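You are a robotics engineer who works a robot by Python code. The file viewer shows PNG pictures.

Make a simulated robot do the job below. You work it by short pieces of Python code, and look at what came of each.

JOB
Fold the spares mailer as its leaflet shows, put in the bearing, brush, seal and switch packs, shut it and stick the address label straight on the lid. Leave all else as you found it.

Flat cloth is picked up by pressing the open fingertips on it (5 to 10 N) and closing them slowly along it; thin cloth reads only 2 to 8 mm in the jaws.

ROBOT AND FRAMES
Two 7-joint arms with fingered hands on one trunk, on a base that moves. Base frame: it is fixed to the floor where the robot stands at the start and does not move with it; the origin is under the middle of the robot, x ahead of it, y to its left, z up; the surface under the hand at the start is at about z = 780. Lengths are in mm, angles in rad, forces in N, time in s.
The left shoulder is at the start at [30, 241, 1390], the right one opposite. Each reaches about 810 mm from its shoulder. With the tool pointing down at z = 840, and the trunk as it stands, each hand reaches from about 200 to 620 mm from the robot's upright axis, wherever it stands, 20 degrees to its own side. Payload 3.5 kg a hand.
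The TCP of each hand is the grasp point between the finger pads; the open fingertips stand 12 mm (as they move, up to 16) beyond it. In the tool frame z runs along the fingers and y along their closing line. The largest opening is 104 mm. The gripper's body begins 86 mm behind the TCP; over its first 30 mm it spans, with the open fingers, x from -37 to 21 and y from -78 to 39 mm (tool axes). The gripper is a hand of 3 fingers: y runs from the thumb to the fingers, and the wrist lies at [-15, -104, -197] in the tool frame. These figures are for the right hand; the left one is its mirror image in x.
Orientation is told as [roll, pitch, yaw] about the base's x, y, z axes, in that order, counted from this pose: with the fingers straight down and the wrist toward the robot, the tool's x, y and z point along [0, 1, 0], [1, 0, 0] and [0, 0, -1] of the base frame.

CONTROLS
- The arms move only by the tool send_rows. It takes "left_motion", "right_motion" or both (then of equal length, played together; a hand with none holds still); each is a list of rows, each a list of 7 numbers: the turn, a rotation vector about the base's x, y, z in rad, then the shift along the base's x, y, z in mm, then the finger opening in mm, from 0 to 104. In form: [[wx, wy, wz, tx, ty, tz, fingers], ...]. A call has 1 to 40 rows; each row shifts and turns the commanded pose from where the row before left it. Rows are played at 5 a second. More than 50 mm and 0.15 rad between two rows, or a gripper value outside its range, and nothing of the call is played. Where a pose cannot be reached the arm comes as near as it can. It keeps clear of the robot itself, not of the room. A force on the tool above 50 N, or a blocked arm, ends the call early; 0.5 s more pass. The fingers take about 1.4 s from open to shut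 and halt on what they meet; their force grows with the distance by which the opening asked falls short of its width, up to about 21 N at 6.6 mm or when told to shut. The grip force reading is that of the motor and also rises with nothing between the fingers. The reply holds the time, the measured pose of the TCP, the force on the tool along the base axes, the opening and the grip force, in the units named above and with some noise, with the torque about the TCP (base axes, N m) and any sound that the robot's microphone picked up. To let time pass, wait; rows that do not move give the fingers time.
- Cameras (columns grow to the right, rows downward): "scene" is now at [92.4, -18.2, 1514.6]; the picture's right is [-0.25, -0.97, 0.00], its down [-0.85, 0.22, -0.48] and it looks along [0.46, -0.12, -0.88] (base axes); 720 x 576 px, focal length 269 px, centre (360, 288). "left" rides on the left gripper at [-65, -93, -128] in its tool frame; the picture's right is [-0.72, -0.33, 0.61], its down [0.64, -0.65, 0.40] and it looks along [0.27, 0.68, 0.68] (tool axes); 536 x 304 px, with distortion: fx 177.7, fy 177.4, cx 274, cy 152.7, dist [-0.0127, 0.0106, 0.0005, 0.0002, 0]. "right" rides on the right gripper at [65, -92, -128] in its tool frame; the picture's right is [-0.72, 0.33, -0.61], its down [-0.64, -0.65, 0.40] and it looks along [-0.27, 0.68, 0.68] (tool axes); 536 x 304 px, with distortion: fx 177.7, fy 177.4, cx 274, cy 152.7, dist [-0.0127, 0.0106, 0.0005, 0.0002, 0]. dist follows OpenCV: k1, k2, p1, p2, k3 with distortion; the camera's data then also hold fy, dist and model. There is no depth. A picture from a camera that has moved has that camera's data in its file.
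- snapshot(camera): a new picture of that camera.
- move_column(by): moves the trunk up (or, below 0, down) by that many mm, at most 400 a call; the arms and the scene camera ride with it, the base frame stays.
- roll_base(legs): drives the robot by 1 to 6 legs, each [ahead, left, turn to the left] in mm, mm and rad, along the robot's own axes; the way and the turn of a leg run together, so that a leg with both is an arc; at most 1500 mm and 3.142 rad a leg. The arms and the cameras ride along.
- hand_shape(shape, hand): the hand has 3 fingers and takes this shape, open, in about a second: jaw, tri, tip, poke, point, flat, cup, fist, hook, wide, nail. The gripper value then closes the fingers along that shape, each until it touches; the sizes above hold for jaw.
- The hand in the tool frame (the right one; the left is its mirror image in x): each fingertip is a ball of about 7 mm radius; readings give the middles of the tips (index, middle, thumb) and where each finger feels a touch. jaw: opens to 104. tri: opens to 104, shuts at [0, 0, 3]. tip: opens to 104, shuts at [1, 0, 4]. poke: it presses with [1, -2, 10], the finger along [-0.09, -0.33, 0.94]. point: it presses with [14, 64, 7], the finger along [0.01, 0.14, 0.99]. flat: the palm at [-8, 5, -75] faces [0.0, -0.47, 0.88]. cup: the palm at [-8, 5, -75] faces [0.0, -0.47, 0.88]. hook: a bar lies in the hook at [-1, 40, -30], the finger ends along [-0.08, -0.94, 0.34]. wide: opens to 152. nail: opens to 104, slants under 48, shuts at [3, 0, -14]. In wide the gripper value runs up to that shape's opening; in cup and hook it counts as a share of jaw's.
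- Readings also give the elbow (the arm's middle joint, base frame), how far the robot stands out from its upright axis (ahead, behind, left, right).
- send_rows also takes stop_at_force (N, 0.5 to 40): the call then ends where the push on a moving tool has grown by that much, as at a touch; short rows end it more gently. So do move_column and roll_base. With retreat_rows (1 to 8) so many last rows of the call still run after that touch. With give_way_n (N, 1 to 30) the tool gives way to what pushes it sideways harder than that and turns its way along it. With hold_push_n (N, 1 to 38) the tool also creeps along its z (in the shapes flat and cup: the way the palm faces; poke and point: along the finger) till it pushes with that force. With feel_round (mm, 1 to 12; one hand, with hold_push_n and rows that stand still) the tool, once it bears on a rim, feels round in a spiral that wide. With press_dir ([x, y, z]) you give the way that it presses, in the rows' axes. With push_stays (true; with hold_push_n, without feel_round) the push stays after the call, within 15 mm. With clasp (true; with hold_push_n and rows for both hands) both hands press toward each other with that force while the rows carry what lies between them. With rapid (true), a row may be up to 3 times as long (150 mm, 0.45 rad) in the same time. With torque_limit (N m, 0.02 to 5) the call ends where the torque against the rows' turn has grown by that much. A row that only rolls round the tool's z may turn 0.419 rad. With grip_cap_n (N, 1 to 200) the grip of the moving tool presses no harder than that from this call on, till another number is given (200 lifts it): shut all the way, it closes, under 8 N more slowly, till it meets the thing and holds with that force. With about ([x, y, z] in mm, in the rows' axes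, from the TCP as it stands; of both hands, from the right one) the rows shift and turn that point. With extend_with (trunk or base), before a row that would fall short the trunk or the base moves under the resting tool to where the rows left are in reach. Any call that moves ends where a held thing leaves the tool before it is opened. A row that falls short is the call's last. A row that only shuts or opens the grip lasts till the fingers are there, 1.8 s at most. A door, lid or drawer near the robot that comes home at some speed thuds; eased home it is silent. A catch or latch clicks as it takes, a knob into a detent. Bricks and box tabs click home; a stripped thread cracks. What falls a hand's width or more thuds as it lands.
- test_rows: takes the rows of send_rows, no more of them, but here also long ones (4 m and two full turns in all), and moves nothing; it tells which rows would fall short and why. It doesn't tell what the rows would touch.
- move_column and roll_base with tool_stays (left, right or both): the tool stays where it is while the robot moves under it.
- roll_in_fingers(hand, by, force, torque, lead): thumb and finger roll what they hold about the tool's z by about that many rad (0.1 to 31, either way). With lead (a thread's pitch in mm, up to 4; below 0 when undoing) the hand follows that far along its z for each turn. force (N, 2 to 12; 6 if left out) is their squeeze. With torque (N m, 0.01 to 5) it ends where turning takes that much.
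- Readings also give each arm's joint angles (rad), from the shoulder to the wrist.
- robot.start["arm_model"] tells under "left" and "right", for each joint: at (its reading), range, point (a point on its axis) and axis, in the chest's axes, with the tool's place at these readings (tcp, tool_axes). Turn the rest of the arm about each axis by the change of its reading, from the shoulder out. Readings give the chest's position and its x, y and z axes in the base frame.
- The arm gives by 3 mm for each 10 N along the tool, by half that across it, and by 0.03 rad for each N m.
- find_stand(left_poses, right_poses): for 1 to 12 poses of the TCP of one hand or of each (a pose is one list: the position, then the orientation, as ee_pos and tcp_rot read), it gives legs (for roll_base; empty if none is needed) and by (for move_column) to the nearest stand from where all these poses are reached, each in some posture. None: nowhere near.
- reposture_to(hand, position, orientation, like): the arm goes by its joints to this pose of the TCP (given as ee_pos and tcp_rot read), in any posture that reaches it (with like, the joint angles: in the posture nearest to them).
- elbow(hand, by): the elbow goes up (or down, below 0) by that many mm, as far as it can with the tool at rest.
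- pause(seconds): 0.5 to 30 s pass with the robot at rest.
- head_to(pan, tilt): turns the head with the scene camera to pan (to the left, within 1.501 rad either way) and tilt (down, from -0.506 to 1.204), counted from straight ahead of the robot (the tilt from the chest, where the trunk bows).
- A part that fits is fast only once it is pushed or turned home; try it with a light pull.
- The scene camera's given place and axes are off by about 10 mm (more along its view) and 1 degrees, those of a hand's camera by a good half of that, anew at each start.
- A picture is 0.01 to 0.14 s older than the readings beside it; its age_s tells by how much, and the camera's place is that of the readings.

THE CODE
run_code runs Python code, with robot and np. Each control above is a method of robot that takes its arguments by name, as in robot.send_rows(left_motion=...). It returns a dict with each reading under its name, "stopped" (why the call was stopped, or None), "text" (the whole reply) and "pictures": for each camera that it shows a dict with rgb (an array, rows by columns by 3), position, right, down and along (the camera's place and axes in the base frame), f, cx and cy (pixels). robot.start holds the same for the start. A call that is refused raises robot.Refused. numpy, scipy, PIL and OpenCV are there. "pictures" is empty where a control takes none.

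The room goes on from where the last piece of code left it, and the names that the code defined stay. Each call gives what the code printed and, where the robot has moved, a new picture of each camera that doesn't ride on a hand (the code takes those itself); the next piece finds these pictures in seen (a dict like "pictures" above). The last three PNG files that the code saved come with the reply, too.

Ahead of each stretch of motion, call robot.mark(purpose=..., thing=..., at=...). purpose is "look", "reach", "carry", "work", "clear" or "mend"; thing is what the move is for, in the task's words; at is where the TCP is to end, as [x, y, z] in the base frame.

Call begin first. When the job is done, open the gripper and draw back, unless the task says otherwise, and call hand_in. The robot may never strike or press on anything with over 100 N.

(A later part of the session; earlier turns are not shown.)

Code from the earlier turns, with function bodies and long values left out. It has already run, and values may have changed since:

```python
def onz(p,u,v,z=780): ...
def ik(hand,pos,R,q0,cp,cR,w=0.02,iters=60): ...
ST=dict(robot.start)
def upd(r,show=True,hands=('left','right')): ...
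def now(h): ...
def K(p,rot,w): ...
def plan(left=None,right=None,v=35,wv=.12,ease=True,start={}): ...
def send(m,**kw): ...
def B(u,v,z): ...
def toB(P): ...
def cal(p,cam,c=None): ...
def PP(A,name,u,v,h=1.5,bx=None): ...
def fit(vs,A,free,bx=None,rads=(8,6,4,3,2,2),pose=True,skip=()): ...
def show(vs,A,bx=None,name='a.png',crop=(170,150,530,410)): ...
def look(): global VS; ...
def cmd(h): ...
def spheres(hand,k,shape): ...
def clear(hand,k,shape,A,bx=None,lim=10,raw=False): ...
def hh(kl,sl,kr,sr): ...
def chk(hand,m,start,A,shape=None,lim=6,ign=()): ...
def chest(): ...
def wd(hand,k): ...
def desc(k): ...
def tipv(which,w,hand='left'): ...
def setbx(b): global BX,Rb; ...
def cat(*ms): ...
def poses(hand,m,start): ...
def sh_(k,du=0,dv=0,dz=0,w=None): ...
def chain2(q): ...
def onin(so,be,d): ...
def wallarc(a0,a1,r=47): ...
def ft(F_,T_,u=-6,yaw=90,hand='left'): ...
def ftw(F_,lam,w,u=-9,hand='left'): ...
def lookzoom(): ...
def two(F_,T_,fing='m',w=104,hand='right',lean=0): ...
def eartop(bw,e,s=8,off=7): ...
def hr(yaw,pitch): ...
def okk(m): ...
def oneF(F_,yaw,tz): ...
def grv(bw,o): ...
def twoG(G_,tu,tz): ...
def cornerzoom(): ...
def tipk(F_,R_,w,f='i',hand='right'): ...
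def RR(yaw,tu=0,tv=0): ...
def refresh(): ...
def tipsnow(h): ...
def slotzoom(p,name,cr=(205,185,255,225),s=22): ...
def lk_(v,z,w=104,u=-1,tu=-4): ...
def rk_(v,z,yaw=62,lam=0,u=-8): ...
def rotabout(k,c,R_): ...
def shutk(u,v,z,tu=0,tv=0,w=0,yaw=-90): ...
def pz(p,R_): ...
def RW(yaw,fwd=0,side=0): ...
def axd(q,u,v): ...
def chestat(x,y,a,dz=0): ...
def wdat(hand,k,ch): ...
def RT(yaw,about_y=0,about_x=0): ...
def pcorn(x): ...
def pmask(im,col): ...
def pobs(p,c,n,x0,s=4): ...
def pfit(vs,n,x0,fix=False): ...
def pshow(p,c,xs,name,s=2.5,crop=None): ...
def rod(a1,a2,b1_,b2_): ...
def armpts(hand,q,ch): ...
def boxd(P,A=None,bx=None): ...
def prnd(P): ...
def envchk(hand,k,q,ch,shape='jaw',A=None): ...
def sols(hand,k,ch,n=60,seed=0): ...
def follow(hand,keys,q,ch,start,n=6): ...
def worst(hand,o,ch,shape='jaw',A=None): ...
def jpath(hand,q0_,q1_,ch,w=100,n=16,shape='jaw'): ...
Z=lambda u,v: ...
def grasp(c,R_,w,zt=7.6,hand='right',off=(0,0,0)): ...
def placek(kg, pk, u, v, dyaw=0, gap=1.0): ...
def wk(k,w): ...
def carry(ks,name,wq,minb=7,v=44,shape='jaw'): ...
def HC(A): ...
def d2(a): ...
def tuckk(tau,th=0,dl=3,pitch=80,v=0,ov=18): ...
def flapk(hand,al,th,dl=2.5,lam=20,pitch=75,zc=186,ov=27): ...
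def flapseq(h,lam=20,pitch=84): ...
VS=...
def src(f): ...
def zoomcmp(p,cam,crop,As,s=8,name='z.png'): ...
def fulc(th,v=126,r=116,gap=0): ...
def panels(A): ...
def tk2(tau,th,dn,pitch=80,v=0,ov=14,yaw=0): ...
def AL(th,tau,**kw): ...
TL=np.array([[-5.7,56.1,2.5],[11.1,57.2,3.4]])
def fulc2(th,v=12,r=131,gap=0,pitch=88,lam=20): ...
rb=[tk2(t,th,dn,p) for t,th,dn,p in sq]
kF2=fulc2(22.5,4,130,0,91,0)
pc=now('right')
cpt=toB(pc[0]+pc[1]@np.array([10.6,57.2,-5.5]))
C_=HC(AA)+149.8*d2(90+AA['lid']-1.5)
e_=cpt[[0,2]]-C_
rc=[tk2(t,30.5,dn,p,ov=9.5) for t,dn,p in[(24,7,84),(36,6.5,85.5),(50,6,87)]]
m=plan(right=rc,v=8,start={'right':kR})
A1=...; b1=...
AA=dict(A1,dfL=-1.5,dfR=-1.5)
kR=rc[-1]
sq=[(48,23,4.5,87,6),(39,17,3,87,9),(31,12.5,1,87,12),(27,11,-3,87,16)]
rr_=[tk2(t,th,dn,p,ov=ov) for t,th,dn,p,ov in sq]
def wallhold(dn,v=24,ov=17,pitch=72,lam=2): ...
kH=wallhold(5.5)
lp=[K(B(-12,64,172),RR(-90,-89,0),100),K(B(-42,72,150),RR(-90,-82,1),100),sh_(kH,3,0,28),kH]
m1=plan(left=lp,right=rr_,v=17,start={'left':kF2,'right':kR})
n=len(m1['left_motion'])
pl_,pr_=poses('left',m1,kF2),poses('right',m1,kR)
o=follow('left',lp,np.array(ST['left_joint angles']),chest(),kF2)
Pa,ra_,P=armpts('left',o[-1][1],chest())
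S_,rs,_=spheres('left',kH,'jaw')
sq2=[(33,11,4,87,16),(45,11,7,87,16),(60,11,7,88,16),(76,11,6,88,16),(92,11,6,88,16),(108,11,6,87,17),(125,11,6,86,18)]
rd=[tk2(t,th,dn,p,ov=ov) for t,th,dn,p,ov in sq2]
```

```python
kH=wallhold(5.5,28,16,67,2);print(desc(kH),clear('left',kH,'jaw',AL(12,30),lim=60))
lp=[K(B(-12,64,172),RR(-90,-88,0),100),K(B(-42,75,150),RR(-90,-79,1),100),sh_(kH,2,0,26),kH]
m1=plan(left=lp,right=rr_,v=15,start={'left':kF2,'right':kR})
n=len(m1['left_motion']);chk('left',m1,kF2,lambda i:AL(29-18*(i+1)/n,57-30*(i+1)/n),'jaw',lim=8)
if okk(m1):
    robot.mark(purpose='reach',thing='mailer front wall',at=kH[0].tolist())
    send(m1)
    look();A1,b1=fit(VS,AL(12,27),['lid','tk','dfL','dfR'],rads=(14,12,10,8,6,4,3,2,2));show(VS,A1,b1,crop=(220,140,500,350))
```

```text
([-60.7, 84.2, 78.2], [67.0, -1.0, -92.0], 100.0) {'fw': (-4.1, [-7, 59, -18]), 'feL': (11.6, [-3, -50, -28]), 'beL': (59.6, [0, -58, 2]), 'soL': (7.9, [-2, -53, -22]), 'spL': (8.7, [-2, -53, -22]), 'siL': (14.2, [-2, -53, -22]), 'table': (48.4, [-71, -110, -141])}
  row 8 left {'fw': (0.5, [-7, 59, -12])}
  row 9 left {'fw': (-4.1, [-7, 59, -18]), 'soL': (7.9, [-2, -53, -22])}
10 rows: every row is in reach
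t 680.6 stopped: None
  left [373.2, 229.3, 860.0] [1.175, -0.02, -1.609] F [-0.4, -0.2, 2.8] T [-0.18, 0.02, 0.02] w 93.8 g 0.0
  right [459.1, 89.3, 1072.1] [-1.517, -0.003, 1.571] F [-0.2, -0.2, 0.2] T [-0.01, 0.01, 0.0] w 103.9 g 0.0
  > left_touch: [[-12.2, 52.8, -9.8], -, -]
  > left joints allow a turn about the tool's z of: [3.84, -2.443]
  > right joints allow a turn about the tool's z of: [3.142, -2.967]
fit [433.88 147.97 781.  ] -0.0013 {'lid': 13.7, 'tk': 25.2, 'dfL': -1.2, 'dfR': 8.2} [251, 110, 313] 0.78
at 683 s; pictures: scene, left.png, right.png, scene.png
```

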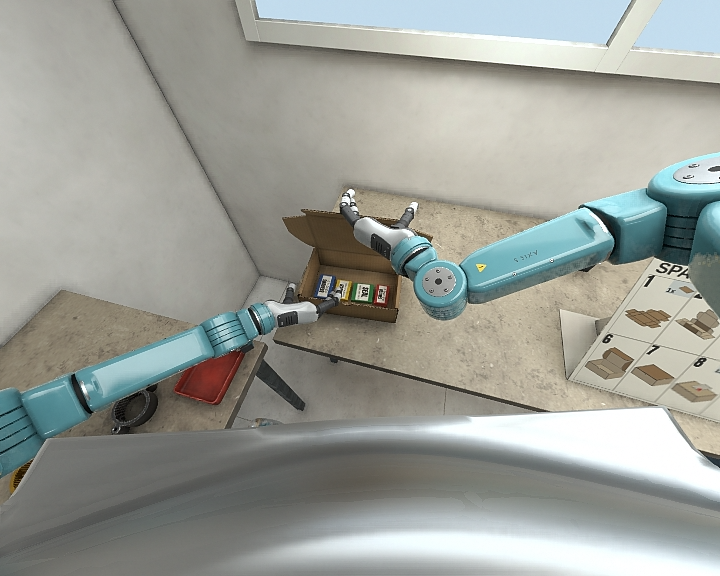

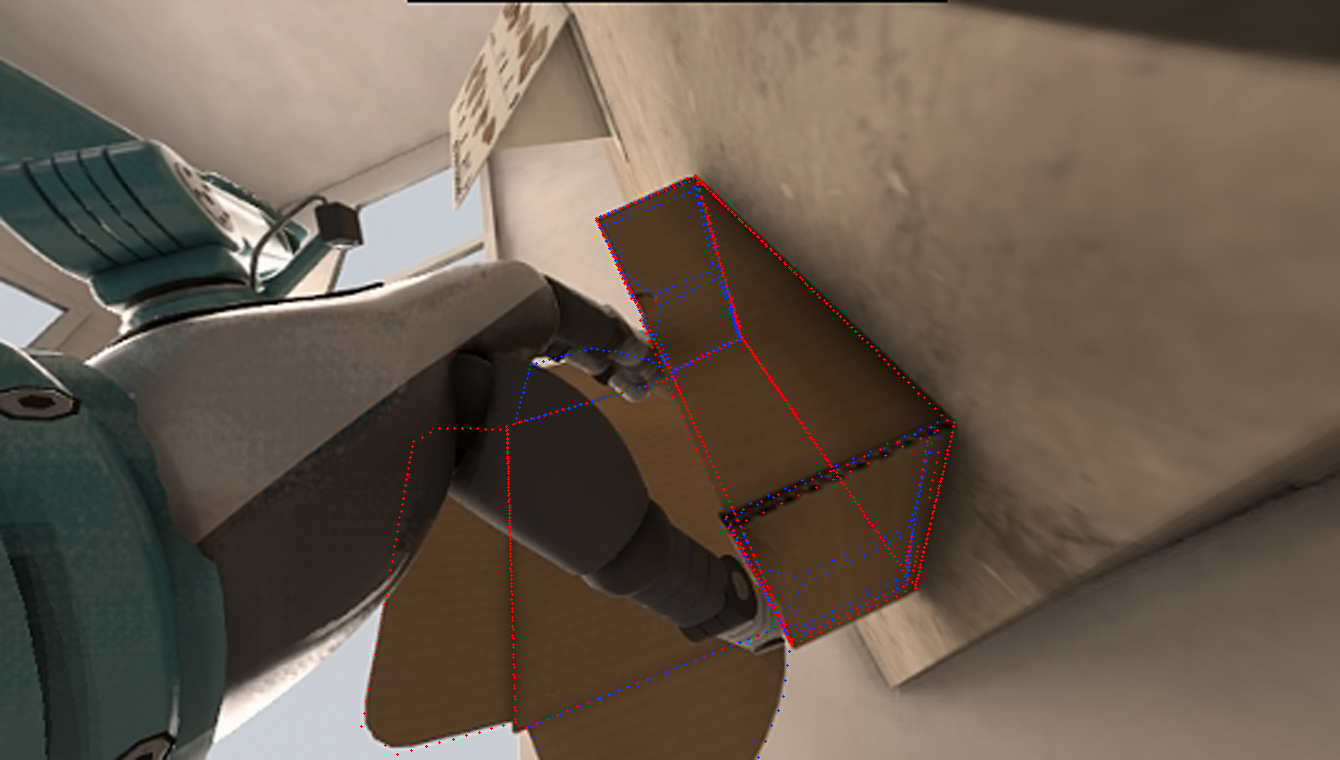

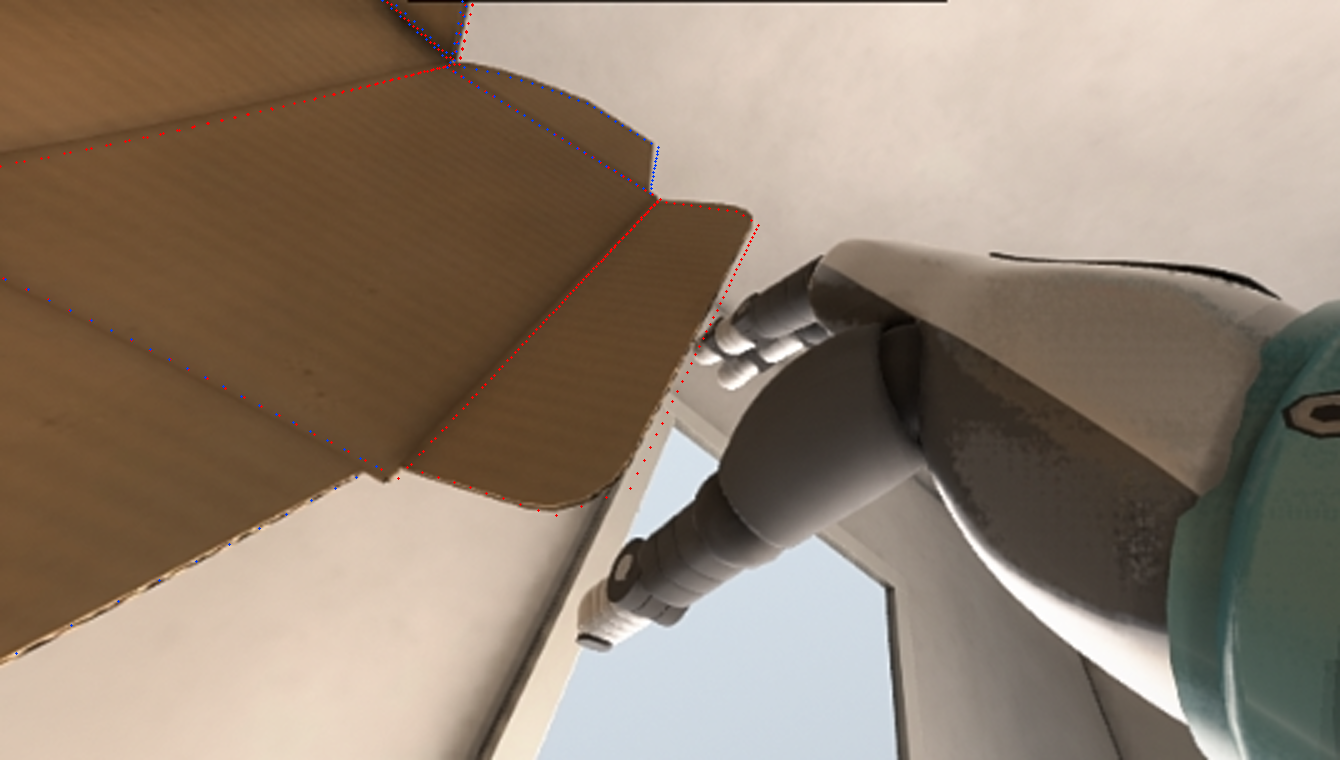

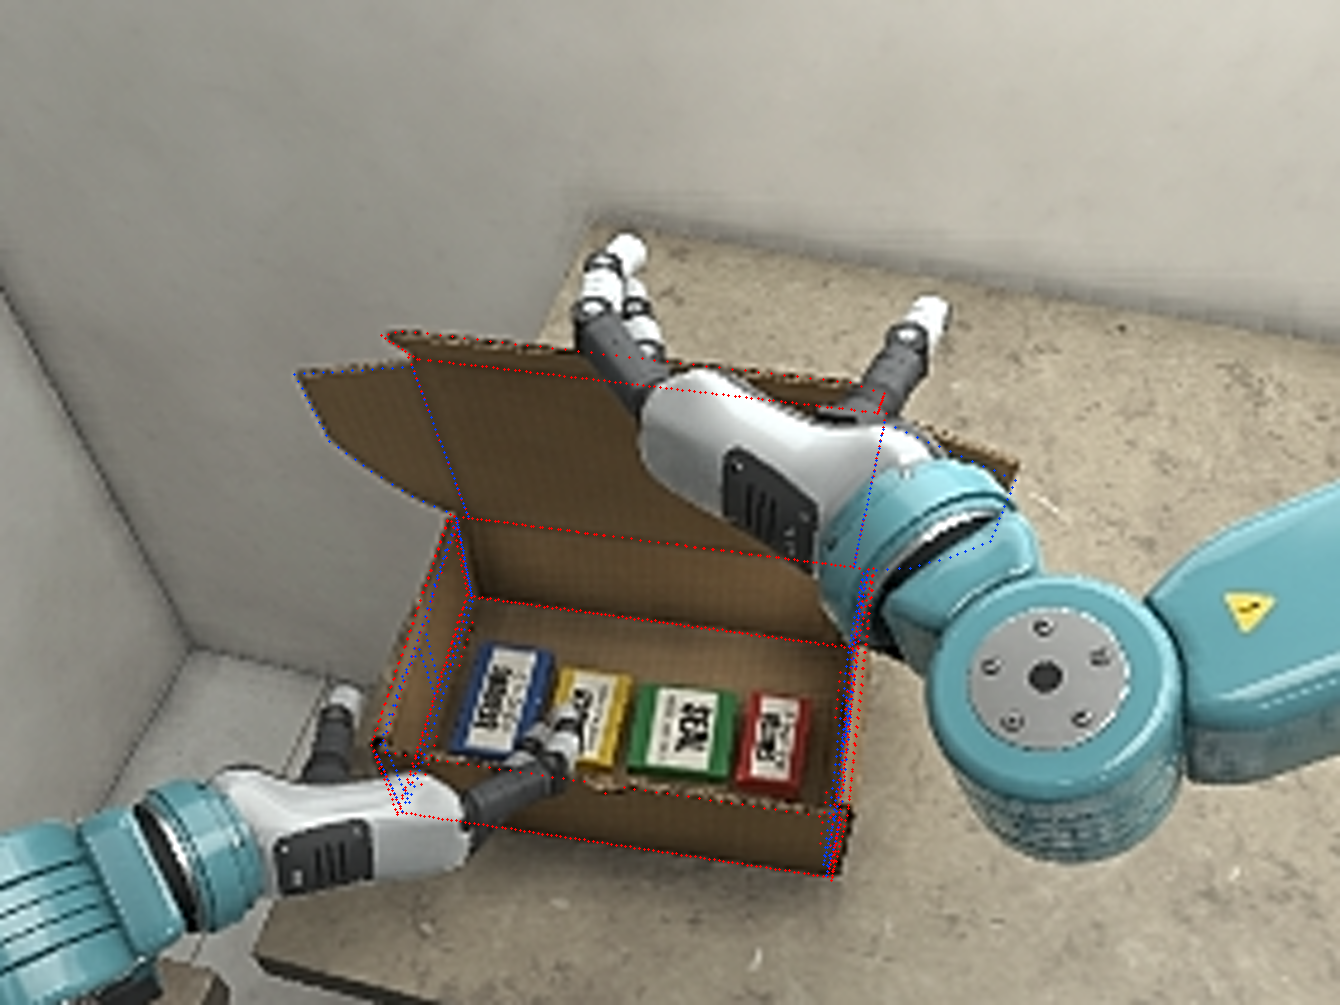

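```python
setbx(b1);AA=dict(A1,dfL=-1.2,dfR=-1.2)
sq2=[(27,12,2,87,16),(35,11.5,5,87,16),(47,11,7,87,16),(61,11,7,88,16),(76,11,6,88,16),(92,11,6,88,16),(108,10.5,6,87,17),(124,10,6,86,18)]
rd=[tk2(t,th,dn,p,ov=ov) for t,th,dn,p,ov in sq2]
kH2=sh_(kH,0,0,-4)
ma=plan(left=[kH2],right=rd[:1],v=5,start={'left':kH,'right':rr_[-1]},ease=False)
mb=plan(right=rd[1:],v=10,start={'right':rd[0]})
m=cat(ma,mb)
if okk(m):
    robot.mark(purpose='work',thing='mailer tuck flap',at=rd[-1][0].tolist())
    send(m)
    look();A1,b1=fit(VS,AL(10,122),['lid','tk','dfL','dfR'],rads=(14,12,10,8,6,4,3,2,2));show(VS,A1,b1,crop=(220,140,500,350))
```

```text
14 rows: every row is in reach
t 686.2 stopped: None
  left [373.2, 230.4, 859.7] [1.177, -0.031, -1.608] F [0.7, 0.3, 7.8] T [-0.39, 0.11, 0.06] w 92.9 g 0.1
  right [443.6, 92.0, 980.8] [-1.504, -0.015, 1.575] F [-2.2, 0.6, 3.9] T [0.29, -0.03, 0.16] w 100.7 g 0.0
  > left_touch: [[-12.4, 45.9, -11.3], -, -]
  > right_touch: [[10.9, 61.4, 6.7], -, -]
  > left joints allow a turn about the tool's z of: [3.84, -2.443]
  > right joints allow a turn about the tool's z of: [2.618, -2.967]
fit [433.63 147.75 781.  ] -0.0032 {'lid': 7.2, 'tk': 125.1, 'dfL': -2.3, 'dfR': -1.7} [174, 308, 300] 0.65
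at 695 s; pictures: scene, left.png, right.png, scene.png
```

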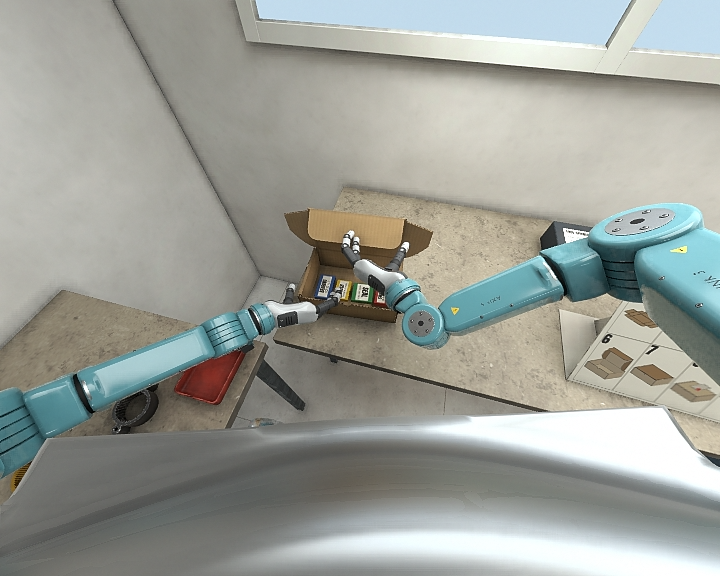

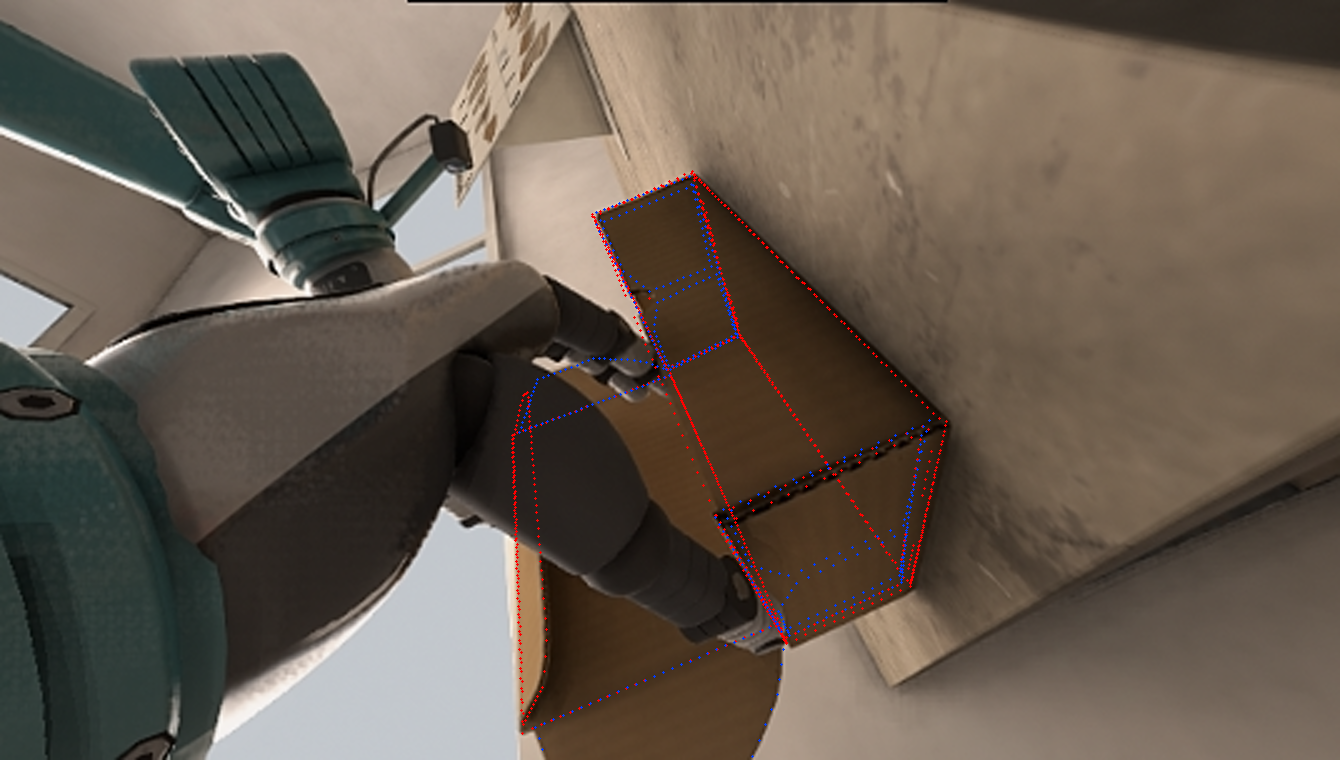

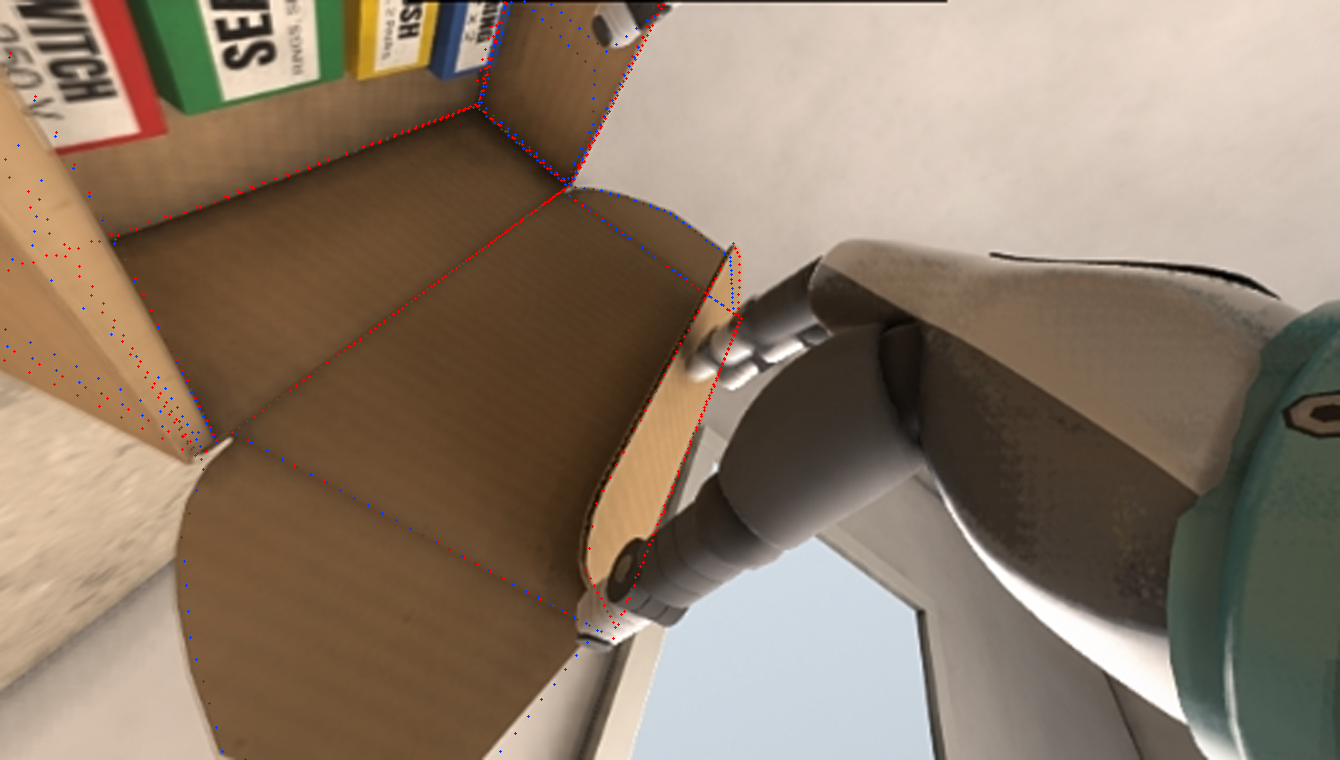

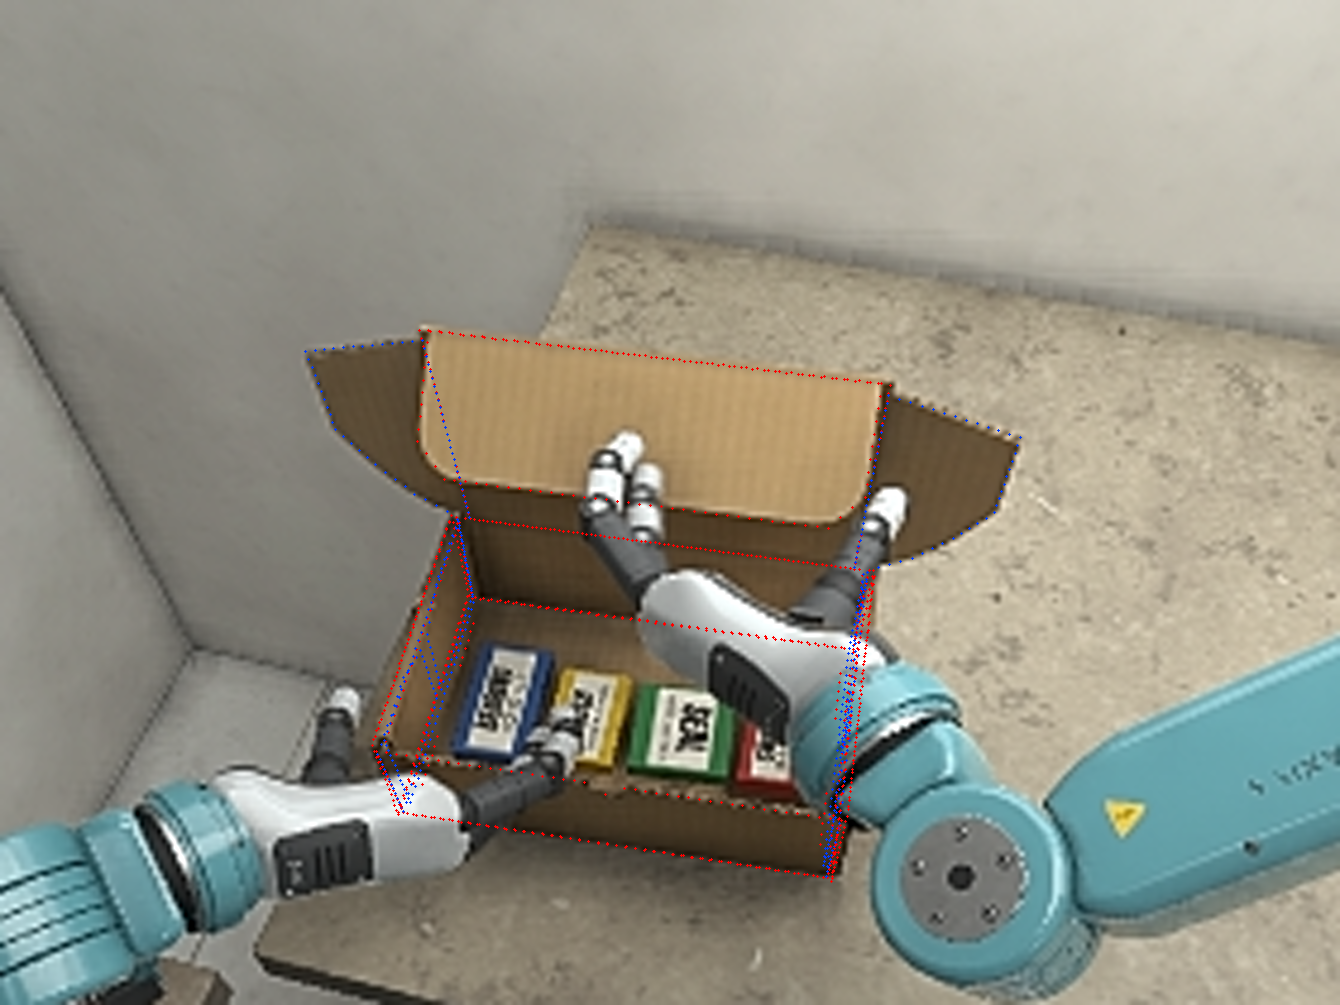

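```python
setbx(b1);AA=dict(A1,dfL=-1.7,dfR=-1.5)
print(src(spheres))
for k in ST: 
    if 'stand' in k or 'robot' in k or 'trunk' in k or 'chest' in k or 'elbow' in k or 'joint ang' in k: print(k,ST[k])
for w in(100,70,55):
    P,r_,Pt=spheres('right',K([0,0,0],np.eye(3),w),'jaw');print(w,[(p.round().astype(int).tolist(),round(float(x),1)) for p,x in zip(Pt,r_) if p[1]<-5 and p[2]>-95 and abs(p[0])<16][:16])
q=cal(VS[2][0],'scene')
print('floor corner',onz(q,262,277,0),onz(q,228,330,0),onz(q,300,283,0))
print('side table',onz(q,267,343),onz(q,226,428),onz(q,63,290),onz(q,3,345))
print('tray',onz(q,207,337,800),onz(q,246,346,800),onz(q,218,403,800),onz(q,176,391,800))
```

```text
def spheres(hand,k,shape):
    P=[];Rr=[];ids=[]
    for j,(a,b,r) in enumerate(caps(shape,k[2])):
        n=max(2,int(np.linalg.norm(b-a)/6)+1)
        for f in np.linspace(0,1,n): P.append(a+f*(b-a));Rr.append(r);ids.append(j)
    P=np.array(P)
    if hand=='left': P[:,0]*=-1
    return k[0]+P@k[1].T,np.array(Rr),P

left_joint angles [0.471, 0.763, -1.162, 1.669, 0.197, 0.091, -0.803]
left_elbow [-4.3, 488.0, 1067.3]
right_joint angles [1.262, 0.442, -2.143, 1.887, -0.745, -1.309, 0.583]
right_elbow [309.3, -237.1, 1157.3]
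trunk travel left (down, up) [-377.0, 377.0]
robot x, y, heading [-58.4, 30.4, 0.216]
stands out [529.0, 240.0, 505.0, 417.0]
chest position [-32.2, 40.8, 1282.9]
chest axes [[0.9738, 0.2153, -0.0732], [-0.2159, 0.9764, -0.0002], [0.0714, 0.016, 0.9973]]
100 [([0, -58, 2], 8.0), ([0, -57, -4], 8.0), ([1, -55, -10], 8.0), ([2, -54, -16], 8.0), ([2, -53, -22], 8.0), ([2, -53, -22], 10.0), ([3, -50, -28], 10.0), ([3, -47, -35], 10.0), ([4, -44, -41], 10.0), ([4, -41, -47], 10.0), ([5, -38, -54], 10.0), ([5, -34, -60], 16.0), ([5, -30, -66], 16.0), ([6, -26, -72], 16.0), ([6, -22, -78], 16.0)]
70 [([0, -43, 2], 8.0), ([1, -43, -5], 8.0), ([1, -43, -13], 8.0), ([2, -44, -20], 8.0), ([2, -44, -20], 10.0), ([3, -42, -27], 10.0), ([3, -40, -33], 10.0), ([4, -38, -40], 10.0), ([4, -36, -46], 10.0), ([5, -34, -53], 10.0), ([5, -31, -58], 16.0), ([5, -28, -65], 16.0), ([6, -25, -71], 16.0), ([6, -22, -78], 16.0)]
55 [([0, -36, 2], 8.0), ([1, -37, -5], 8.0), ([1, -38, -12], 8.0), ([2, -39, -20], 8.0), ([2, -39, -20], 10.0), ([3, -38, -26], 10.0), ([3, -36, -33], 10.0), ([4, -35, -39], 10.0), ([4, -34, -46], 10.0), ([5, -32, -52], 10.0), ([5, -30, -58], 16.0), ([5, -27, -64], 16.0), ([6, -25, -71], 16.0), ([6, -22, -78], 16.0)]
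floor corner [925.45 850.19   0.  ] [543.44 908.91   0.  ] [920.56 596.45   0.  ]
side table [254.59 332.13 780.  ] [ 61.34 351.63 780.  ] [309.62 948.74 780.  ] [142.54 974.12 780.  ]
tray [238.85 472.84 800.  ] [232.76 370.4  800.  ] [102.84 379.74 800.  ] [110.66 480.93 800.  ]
at 695 s; pictures: none, as the robot has not moved
```

```python
from scipy.optimize import brentq
WF=58
def AF(al,th,tau=65): return dict(AA,lid=90-AA['bw']+th,tk=tau,dfL=al,dfR=al)
def strad(hand,al,th,lam=None,dl=1.5,g=-2.5,rc=106,pitch=88,zt=-41,w=WF):
    s=1 if hand=='left' else -1;nm='dfL' if s>0 else 'dfR';A_=AF(al,th);E=PP(A_,nm,149.2+rc,173.1*s,0)
    pt=np.array([-4*s,-25.6+(-41-zt)*.17-dl,zt])
    def mk(l): R_=RR(-90*s,-pitch,l*s);return K(E-R_@pt,R_,w)
    if lam is None:
        def gap(l):
            k=mk(l);T=toB(k[0]+k[1]@tipv('m',w,hand));T2=toB(k[0]+k[1]@tipv('i',w,hand));Ti=np.linalg.inv(panels(A_)['lid'][0])
            return min((Ti@np.r_[T,1])[2],(Ti@np.r_[T2,1])[2])-3-7.4-g
        lam=brentq(gap,-40,80)
    k=mk(lam);return k,lam
for al in(-1.5,10,20,30,40,50,55):
    k,l=strad('left',al,6);print(al,round(l,1),desc(k),toB(k[0]+k[1]@tipv('m',WF,'left')).round(1),clear('left',k,'jaw',AF(al,6),lim=12))
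for al,th,l in((60,6,-2),(70,6,-2),(82,6,-2),(93,7,-2),(93,20,-2),(93,33,-2),(93,46,-2)):
    k,l=strad('left',al,th,l);k2,_=strad('right',al,th,l);print(al,th,desc(k),clear('left',k,'jaw',AF(al,th),lim=16),hh(k,'jaw',k2,'jaw'))
```

```text
-1.5 44.2 ([80.9, 125.0, 183.8], [89.0, -1.0, -134.0], 58.0) [ 59.   96.4 195.5] {'lid': (-2.1, [11, 36, 4]), 'dfL': (-2.7, [-4, -34, -46])}
10 34.7 ([76.0, 126.8, 182.2], [88.0, -1.0, -125.0], 58.0) [ 59.2  94.9 193.7] {'lid': (-2.1, [11, 36, 4]), 'dfL': (-2.6, [-4, -34, -46])}
20 26.6 ([71.5, 127.2, 180.8], [88.0, -1.0, -117.0], 58.0) [ 59.4  93.2 192.2] {'lid': (-2.1, [11, 36, 4]), 'dfL': (-2.6, [-4, -34, -46])}
30 18.8 ([67.0, 126.5, 179.5], [88.0, -1.0, -109.0], 58.0) [ 59.5  91.1 190.8] {'lid': (-2.1, [11, 36, 4]), 'dfL': (-2.5, [-4, -34, -46])}
40 11.4 ([62.5, 124.5, 178.4], [88.0, -0.0, -101.0], 58.0) [ 59.7  88.4 189.5] {'lid': (-2.1, [11, 36, 4]), 'dfL': (-2.5, [-4, -34, -46])}
50 4.7 ([58.3, 121.2, 177.4], [88.0, -0.0, -95.0], 58.0) [ 59.8  85.  188.4] {'lid': (-2.1, [11, 36, 4]), 'dfL': (-2.4, [-4, -34, -46])}
55 1.6 ([56.4, 119.0, 177.0], [88.0, -0.0, -92.0], 58.0) [ 59.8  82.9 187.9] {'lid': (-2.1, [11, 36, 4]), 'dfL': (-2.3, [-4, -34, -46])}
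60 6 ([55.0, 116.9, 176.6], [88.0, 0.0, -88.0], 58.0) {'lid': (-2.9, [11, 36, 4]), 'dfL': (-2.3, [-4, -34, -46])} 104.8
70 6 ([50.1, 106.9, 176.1], [88.0, 0.0, -88.0], 58.0) {'lid': (2.0, [11, 36, 4]), 'dfL': (-2.1, [-4, -34, -46])} 84.9
82 6 ([46.6, 94.1, 175.8], [88.0, 0.0, -88.0], 58.0) {'lid': (5.6, [11, 36, 4]), 'dfL': (-1.9, [-4, -34, -46])} 59.2
93 7 ([44.1, 81.9, 174.4], [88.0, 0.0, -88.0], 58.0) {'lid': (6.3, [11, 36, 4]), 'dfL': (-1.7, [-4, -34, -46])} 34.9
93 20 ([24.1, 81.9, 154.7], [88.0, 0.0, -88.0], 58.0) {'lid': (5.8, [11, 36, 4]), 'dfL': (-1.8, [-4, -34, -46])} 34.9
93 33 ([9.1, 81.9, 131.1], [88.0, 0.0, -88.0], 58.0) {'lid': (7.9, [11, 36, 4]), 'dfL': (-2.4, [-5, -30, -58])} 34.9
93 46 ([-0.3, 81.9, 104.7], [88.0, 0.0, -88.0], 58.0) {'fw': (8.6, [-8, 30, -76]), 'lid': (12.5, [11, 36, 4]), 'tk': (12.0, [18, -2, -99]), 'feL': (12.8, [-5, -30, -58]), 'soL': (10.7, [-5, -30, -58]), 'spL': (9.1, [-5, -30, -58]), 'siL': (9.1, [-5, -30, -58]), 'dfL': (-4.6, [-5, -30, -58])} 34.9
at 695 s; pictures: none, as the robot has not moved
```

```python
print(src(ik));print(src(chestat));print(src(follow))
def fseq(h):
    a=[strad(h,al,6)[0] for al in(-1.5,12,26,40,54)]+[strad(h,al,th,-2)[0] for al,th in((70,6),(82,6),(93,7),(93,20),(93,33),(93,45))]
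    return a
def tsh(k,x=0,y=0,z=0,w=None): return K(k[0]+k[1]@np.array([x,y,z]),k[1],k[2] if w is None else w)
FS={h:fseq(h) for h in('left','right')}
pre={h:tsh(FS[h][0],0,-8,-62) for h in FS}
def corner(th,tau,a=50,d=44,df=0,dt=0,hand='right',v=0):
    H=HC(AA);C=H+149.8*d2(90+th);F=C-a*d2(90+th)+(8.9-df)*d2(th);T=C+d*d2(90+th+tau)+(9.5-dt)*d2(th+tau)
    D=F-T;L=np.linalg.norm(D);w=L-15;tu=-np.degrees(np.arctan2(D[1],D[0]));R_=RR(0,tu)
    return K(B(T[0],v,T[1])-R_@tipv('t',w,hand),R_,w)
CS=[corner(*x) for x in((38,65),(48,88),(58,108),(68,110))]
for k in CS: print(desc(k))
relR=[tk2(t,th,dn,p,ov=21) for t,th,dn,p in[(108,8,4,86),(90,10,3,86),(72,12,0,86)]]
qL,qR=np.array(ST['left_joint angles']),np.array(ST['right_joint angles'])
for x,y,a,dz in[(-58,30,12.4,0),(-58,30,12.4,-100),(-58,30,0,0),(-30,35,2,0),(-30,35,-3,0),(-10,40,2,0),(-30,35,2,-60),(-10,40,5,-60)]:
    ch=chestat(x,y,a,dz);out=[]
    for h,q,k0 in(('left',qL,kH2),('right',qR,rd[-1])):
        o=follow(h,[pre[h]]+FS[h],q,ch,k0,3);out.append((h,round(max(e for _,_,e in o),1),wdat(h,FS[h][0],ch),o[5][1].round(2).tolist(),o[-1][1].round(2).tolist(),worst(h,o,ch)[0]['leaf']))
    print((x,y,a,dz));[print('   ',o_) for o_ in out]
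```

```text
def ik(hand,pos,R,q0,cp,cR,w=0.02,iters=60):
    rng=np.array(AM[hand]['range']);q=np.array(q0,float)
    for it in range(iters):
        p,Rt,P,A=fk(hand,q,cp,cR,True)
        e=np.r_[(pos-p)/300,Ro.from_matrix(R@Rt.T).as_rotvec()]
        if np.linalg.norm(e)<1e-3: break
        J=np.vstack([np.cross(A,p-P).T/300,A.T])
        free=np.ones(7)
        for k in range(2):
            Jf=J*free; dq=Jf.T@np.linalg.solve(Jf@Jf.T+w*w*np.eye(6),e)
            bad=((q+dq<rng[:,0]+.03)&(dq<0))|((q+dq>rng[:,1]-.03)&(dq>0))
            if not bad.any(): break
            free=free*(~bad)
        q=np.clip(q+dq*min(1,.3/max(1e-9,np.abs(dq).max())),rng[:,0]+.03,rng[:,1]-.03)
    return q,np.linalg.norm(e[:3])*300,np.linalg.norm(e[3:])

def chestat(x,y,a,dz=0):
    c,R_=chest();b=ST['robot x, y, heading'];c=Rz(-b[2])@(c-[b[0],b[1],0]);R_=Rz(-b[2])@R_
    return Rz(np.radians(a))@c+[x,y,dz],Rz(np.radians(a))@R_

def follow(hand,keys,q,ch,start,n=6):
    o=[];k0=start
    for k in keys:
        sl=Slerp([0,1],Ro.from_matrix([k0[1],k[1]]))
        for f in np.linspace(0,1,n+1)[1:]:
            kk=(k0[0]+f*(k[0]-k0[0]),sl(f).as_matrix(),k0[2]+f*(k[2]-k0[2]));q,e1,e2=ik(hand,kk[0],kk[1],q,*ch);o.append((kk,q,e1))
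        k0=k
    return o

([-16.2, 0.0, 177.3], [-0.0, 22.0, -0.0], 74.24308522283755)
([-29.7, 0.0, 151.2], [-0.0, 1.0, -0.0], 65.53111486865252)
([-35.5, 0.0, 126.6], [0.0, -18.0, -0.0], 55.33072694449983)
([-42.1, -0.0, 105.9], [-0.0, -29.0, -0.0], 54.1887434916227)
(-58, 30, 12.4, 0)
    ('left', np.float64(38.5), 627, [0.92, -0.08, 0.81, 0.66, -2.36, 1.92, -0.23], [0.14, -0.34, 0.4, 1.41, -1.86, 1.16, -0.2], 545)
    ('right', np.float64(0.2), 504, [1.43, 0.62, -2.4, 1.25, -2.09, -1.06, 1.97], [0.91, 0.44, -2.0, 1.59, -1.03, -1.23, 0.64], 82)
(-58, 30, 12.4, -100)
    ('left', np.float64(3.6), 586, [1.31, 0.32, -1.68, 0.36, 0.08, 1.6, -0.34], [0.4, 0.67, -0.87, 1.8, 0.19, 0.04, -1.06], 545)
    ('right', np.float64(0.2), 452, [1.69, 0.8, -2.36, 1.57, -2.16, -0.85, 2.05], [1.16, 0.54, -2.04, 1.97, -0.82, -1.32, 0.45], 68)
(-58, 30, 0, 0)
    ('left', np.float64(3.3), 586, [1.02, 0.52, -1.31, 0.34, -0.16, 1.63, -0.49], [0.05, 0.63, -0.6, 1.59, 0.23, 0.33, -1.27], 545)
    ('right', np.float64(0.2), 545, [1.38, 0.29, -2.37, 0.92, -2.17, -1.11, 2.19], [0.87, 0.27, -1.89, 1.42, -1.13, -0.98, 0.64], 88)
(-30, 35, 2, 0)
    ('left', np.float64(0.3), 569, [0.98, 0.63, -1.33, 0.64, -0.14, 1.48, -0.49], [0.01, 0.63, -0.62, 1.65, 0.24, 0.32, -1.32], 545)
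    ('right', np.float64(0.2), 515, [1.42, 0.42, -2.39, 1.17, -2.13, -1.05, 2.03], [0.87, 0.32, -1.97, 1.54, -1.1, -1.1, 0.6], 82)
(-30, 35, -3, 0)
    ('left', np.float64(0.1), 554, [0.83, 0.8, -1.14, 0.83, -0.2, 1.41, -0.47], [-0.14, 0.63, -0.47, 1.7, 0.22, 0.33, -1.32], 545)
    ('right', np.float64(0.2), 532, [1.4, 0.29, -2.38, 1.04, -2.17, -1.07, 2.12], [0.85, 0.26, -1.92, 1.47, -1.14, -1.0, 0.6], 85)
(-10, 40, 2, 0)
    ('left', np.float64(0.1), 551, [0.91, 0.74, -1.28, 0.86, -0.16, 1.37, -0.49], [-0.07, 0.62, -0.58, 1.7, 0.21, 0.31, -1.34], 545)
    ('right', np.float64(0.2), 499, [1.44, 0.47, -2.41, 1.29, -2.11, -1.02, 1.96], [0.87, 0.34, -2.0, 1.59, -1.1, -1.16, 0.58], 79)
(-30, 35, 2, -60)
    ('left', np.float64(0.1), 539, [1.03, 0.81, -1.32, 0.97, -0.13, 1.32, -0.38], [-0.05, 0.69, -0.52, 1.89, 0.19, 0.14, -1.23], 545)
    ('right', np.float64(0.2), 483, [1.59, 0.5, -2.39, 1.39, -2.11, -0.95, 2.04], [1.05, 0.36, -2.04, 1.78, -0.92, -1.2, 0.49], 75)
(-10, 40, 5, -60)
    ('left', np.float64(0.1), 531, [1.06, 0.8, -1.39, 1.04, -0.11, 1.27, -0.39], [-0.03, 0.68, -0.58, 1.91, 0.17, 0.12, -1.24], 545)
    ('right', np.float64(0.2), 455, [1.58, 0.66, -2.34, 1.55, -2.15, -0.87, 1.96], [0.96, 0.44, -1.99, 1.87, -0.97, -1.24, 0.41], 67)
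at 695 s; pictures: none, as the robot has not moved
```

```python
robot.mark(purpose='reach',thing='mailer dust flaps',at=pre['left'][0].tolist())
r=upd(robot.roll_base(legs=[[33.7,1.6,-0.251]],tool_stays='both'))
print(ST['robot x, y, heading'],ST['left_joint angles'],ST['right_joint angles'],ST['stands out'])
print(desc(cmd('left')),desc(kH2));print(desc(cmd('right')),desc(rd[-1]))
CR=(160,150,440,360)
look();A1,b1=fit(VS,dict(AA,lid=7.2,tk=125),['lid','tk','dfL','dfR']);show(VS,A1,b1,crop=CR)
```

```text
t 699.0 stopped: None
  left [372.5, 230.1, 859.4] [1.172, -0.031, -1.6] F [1.3, 0.5, 7.3] T [-0.37, 0.16, 0.09] w 93.3 g 0.1
  right [444.3, 90.4, 978.0] [-1.504, -0.009, 1.573] F [-1.9, -1.3, 2.0] T [0.13, 0.0, 0.08] w 101.2 g 0.0
  > left_touch: [[-11.8, 46.5, -13.5], -, -]
  > right_touch: [[9.9, 54.7, 11.5], -, -]
[-23.5, 38.5, -0.026] [-0.218, 0.833, -0.539, 1.913, 0.14, 0.079, -0.932] [1.251, 0.211, -2.143, 1.791, -0.74, -1.192, 0.559] [481.0, 240.0, 531.0, 343.0]
([-60.6, 82.6, 77.2], [67.0, -2.0, -91.0], 100.0) ([-60.6, 83.7, 74.2], [67.0, -1.0, -92.0], 100.0)
([12.3, -56.0, 197.9], [-86.0, -1.0, 90.0], 104.0) ([12.9, -58.7, 196.9], [-86.0, 0.0, 90.0], 104.0)
fit [432.48 146.87 781.  ] -0.0063 {'lid': 5.6, 'tk': 123.9, 'dfL': -0.4, 'dfR': 2.1} [194, 288, 284] 0.74
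at 700 s; pictures: scene, left.png, right.png, scene.png
```

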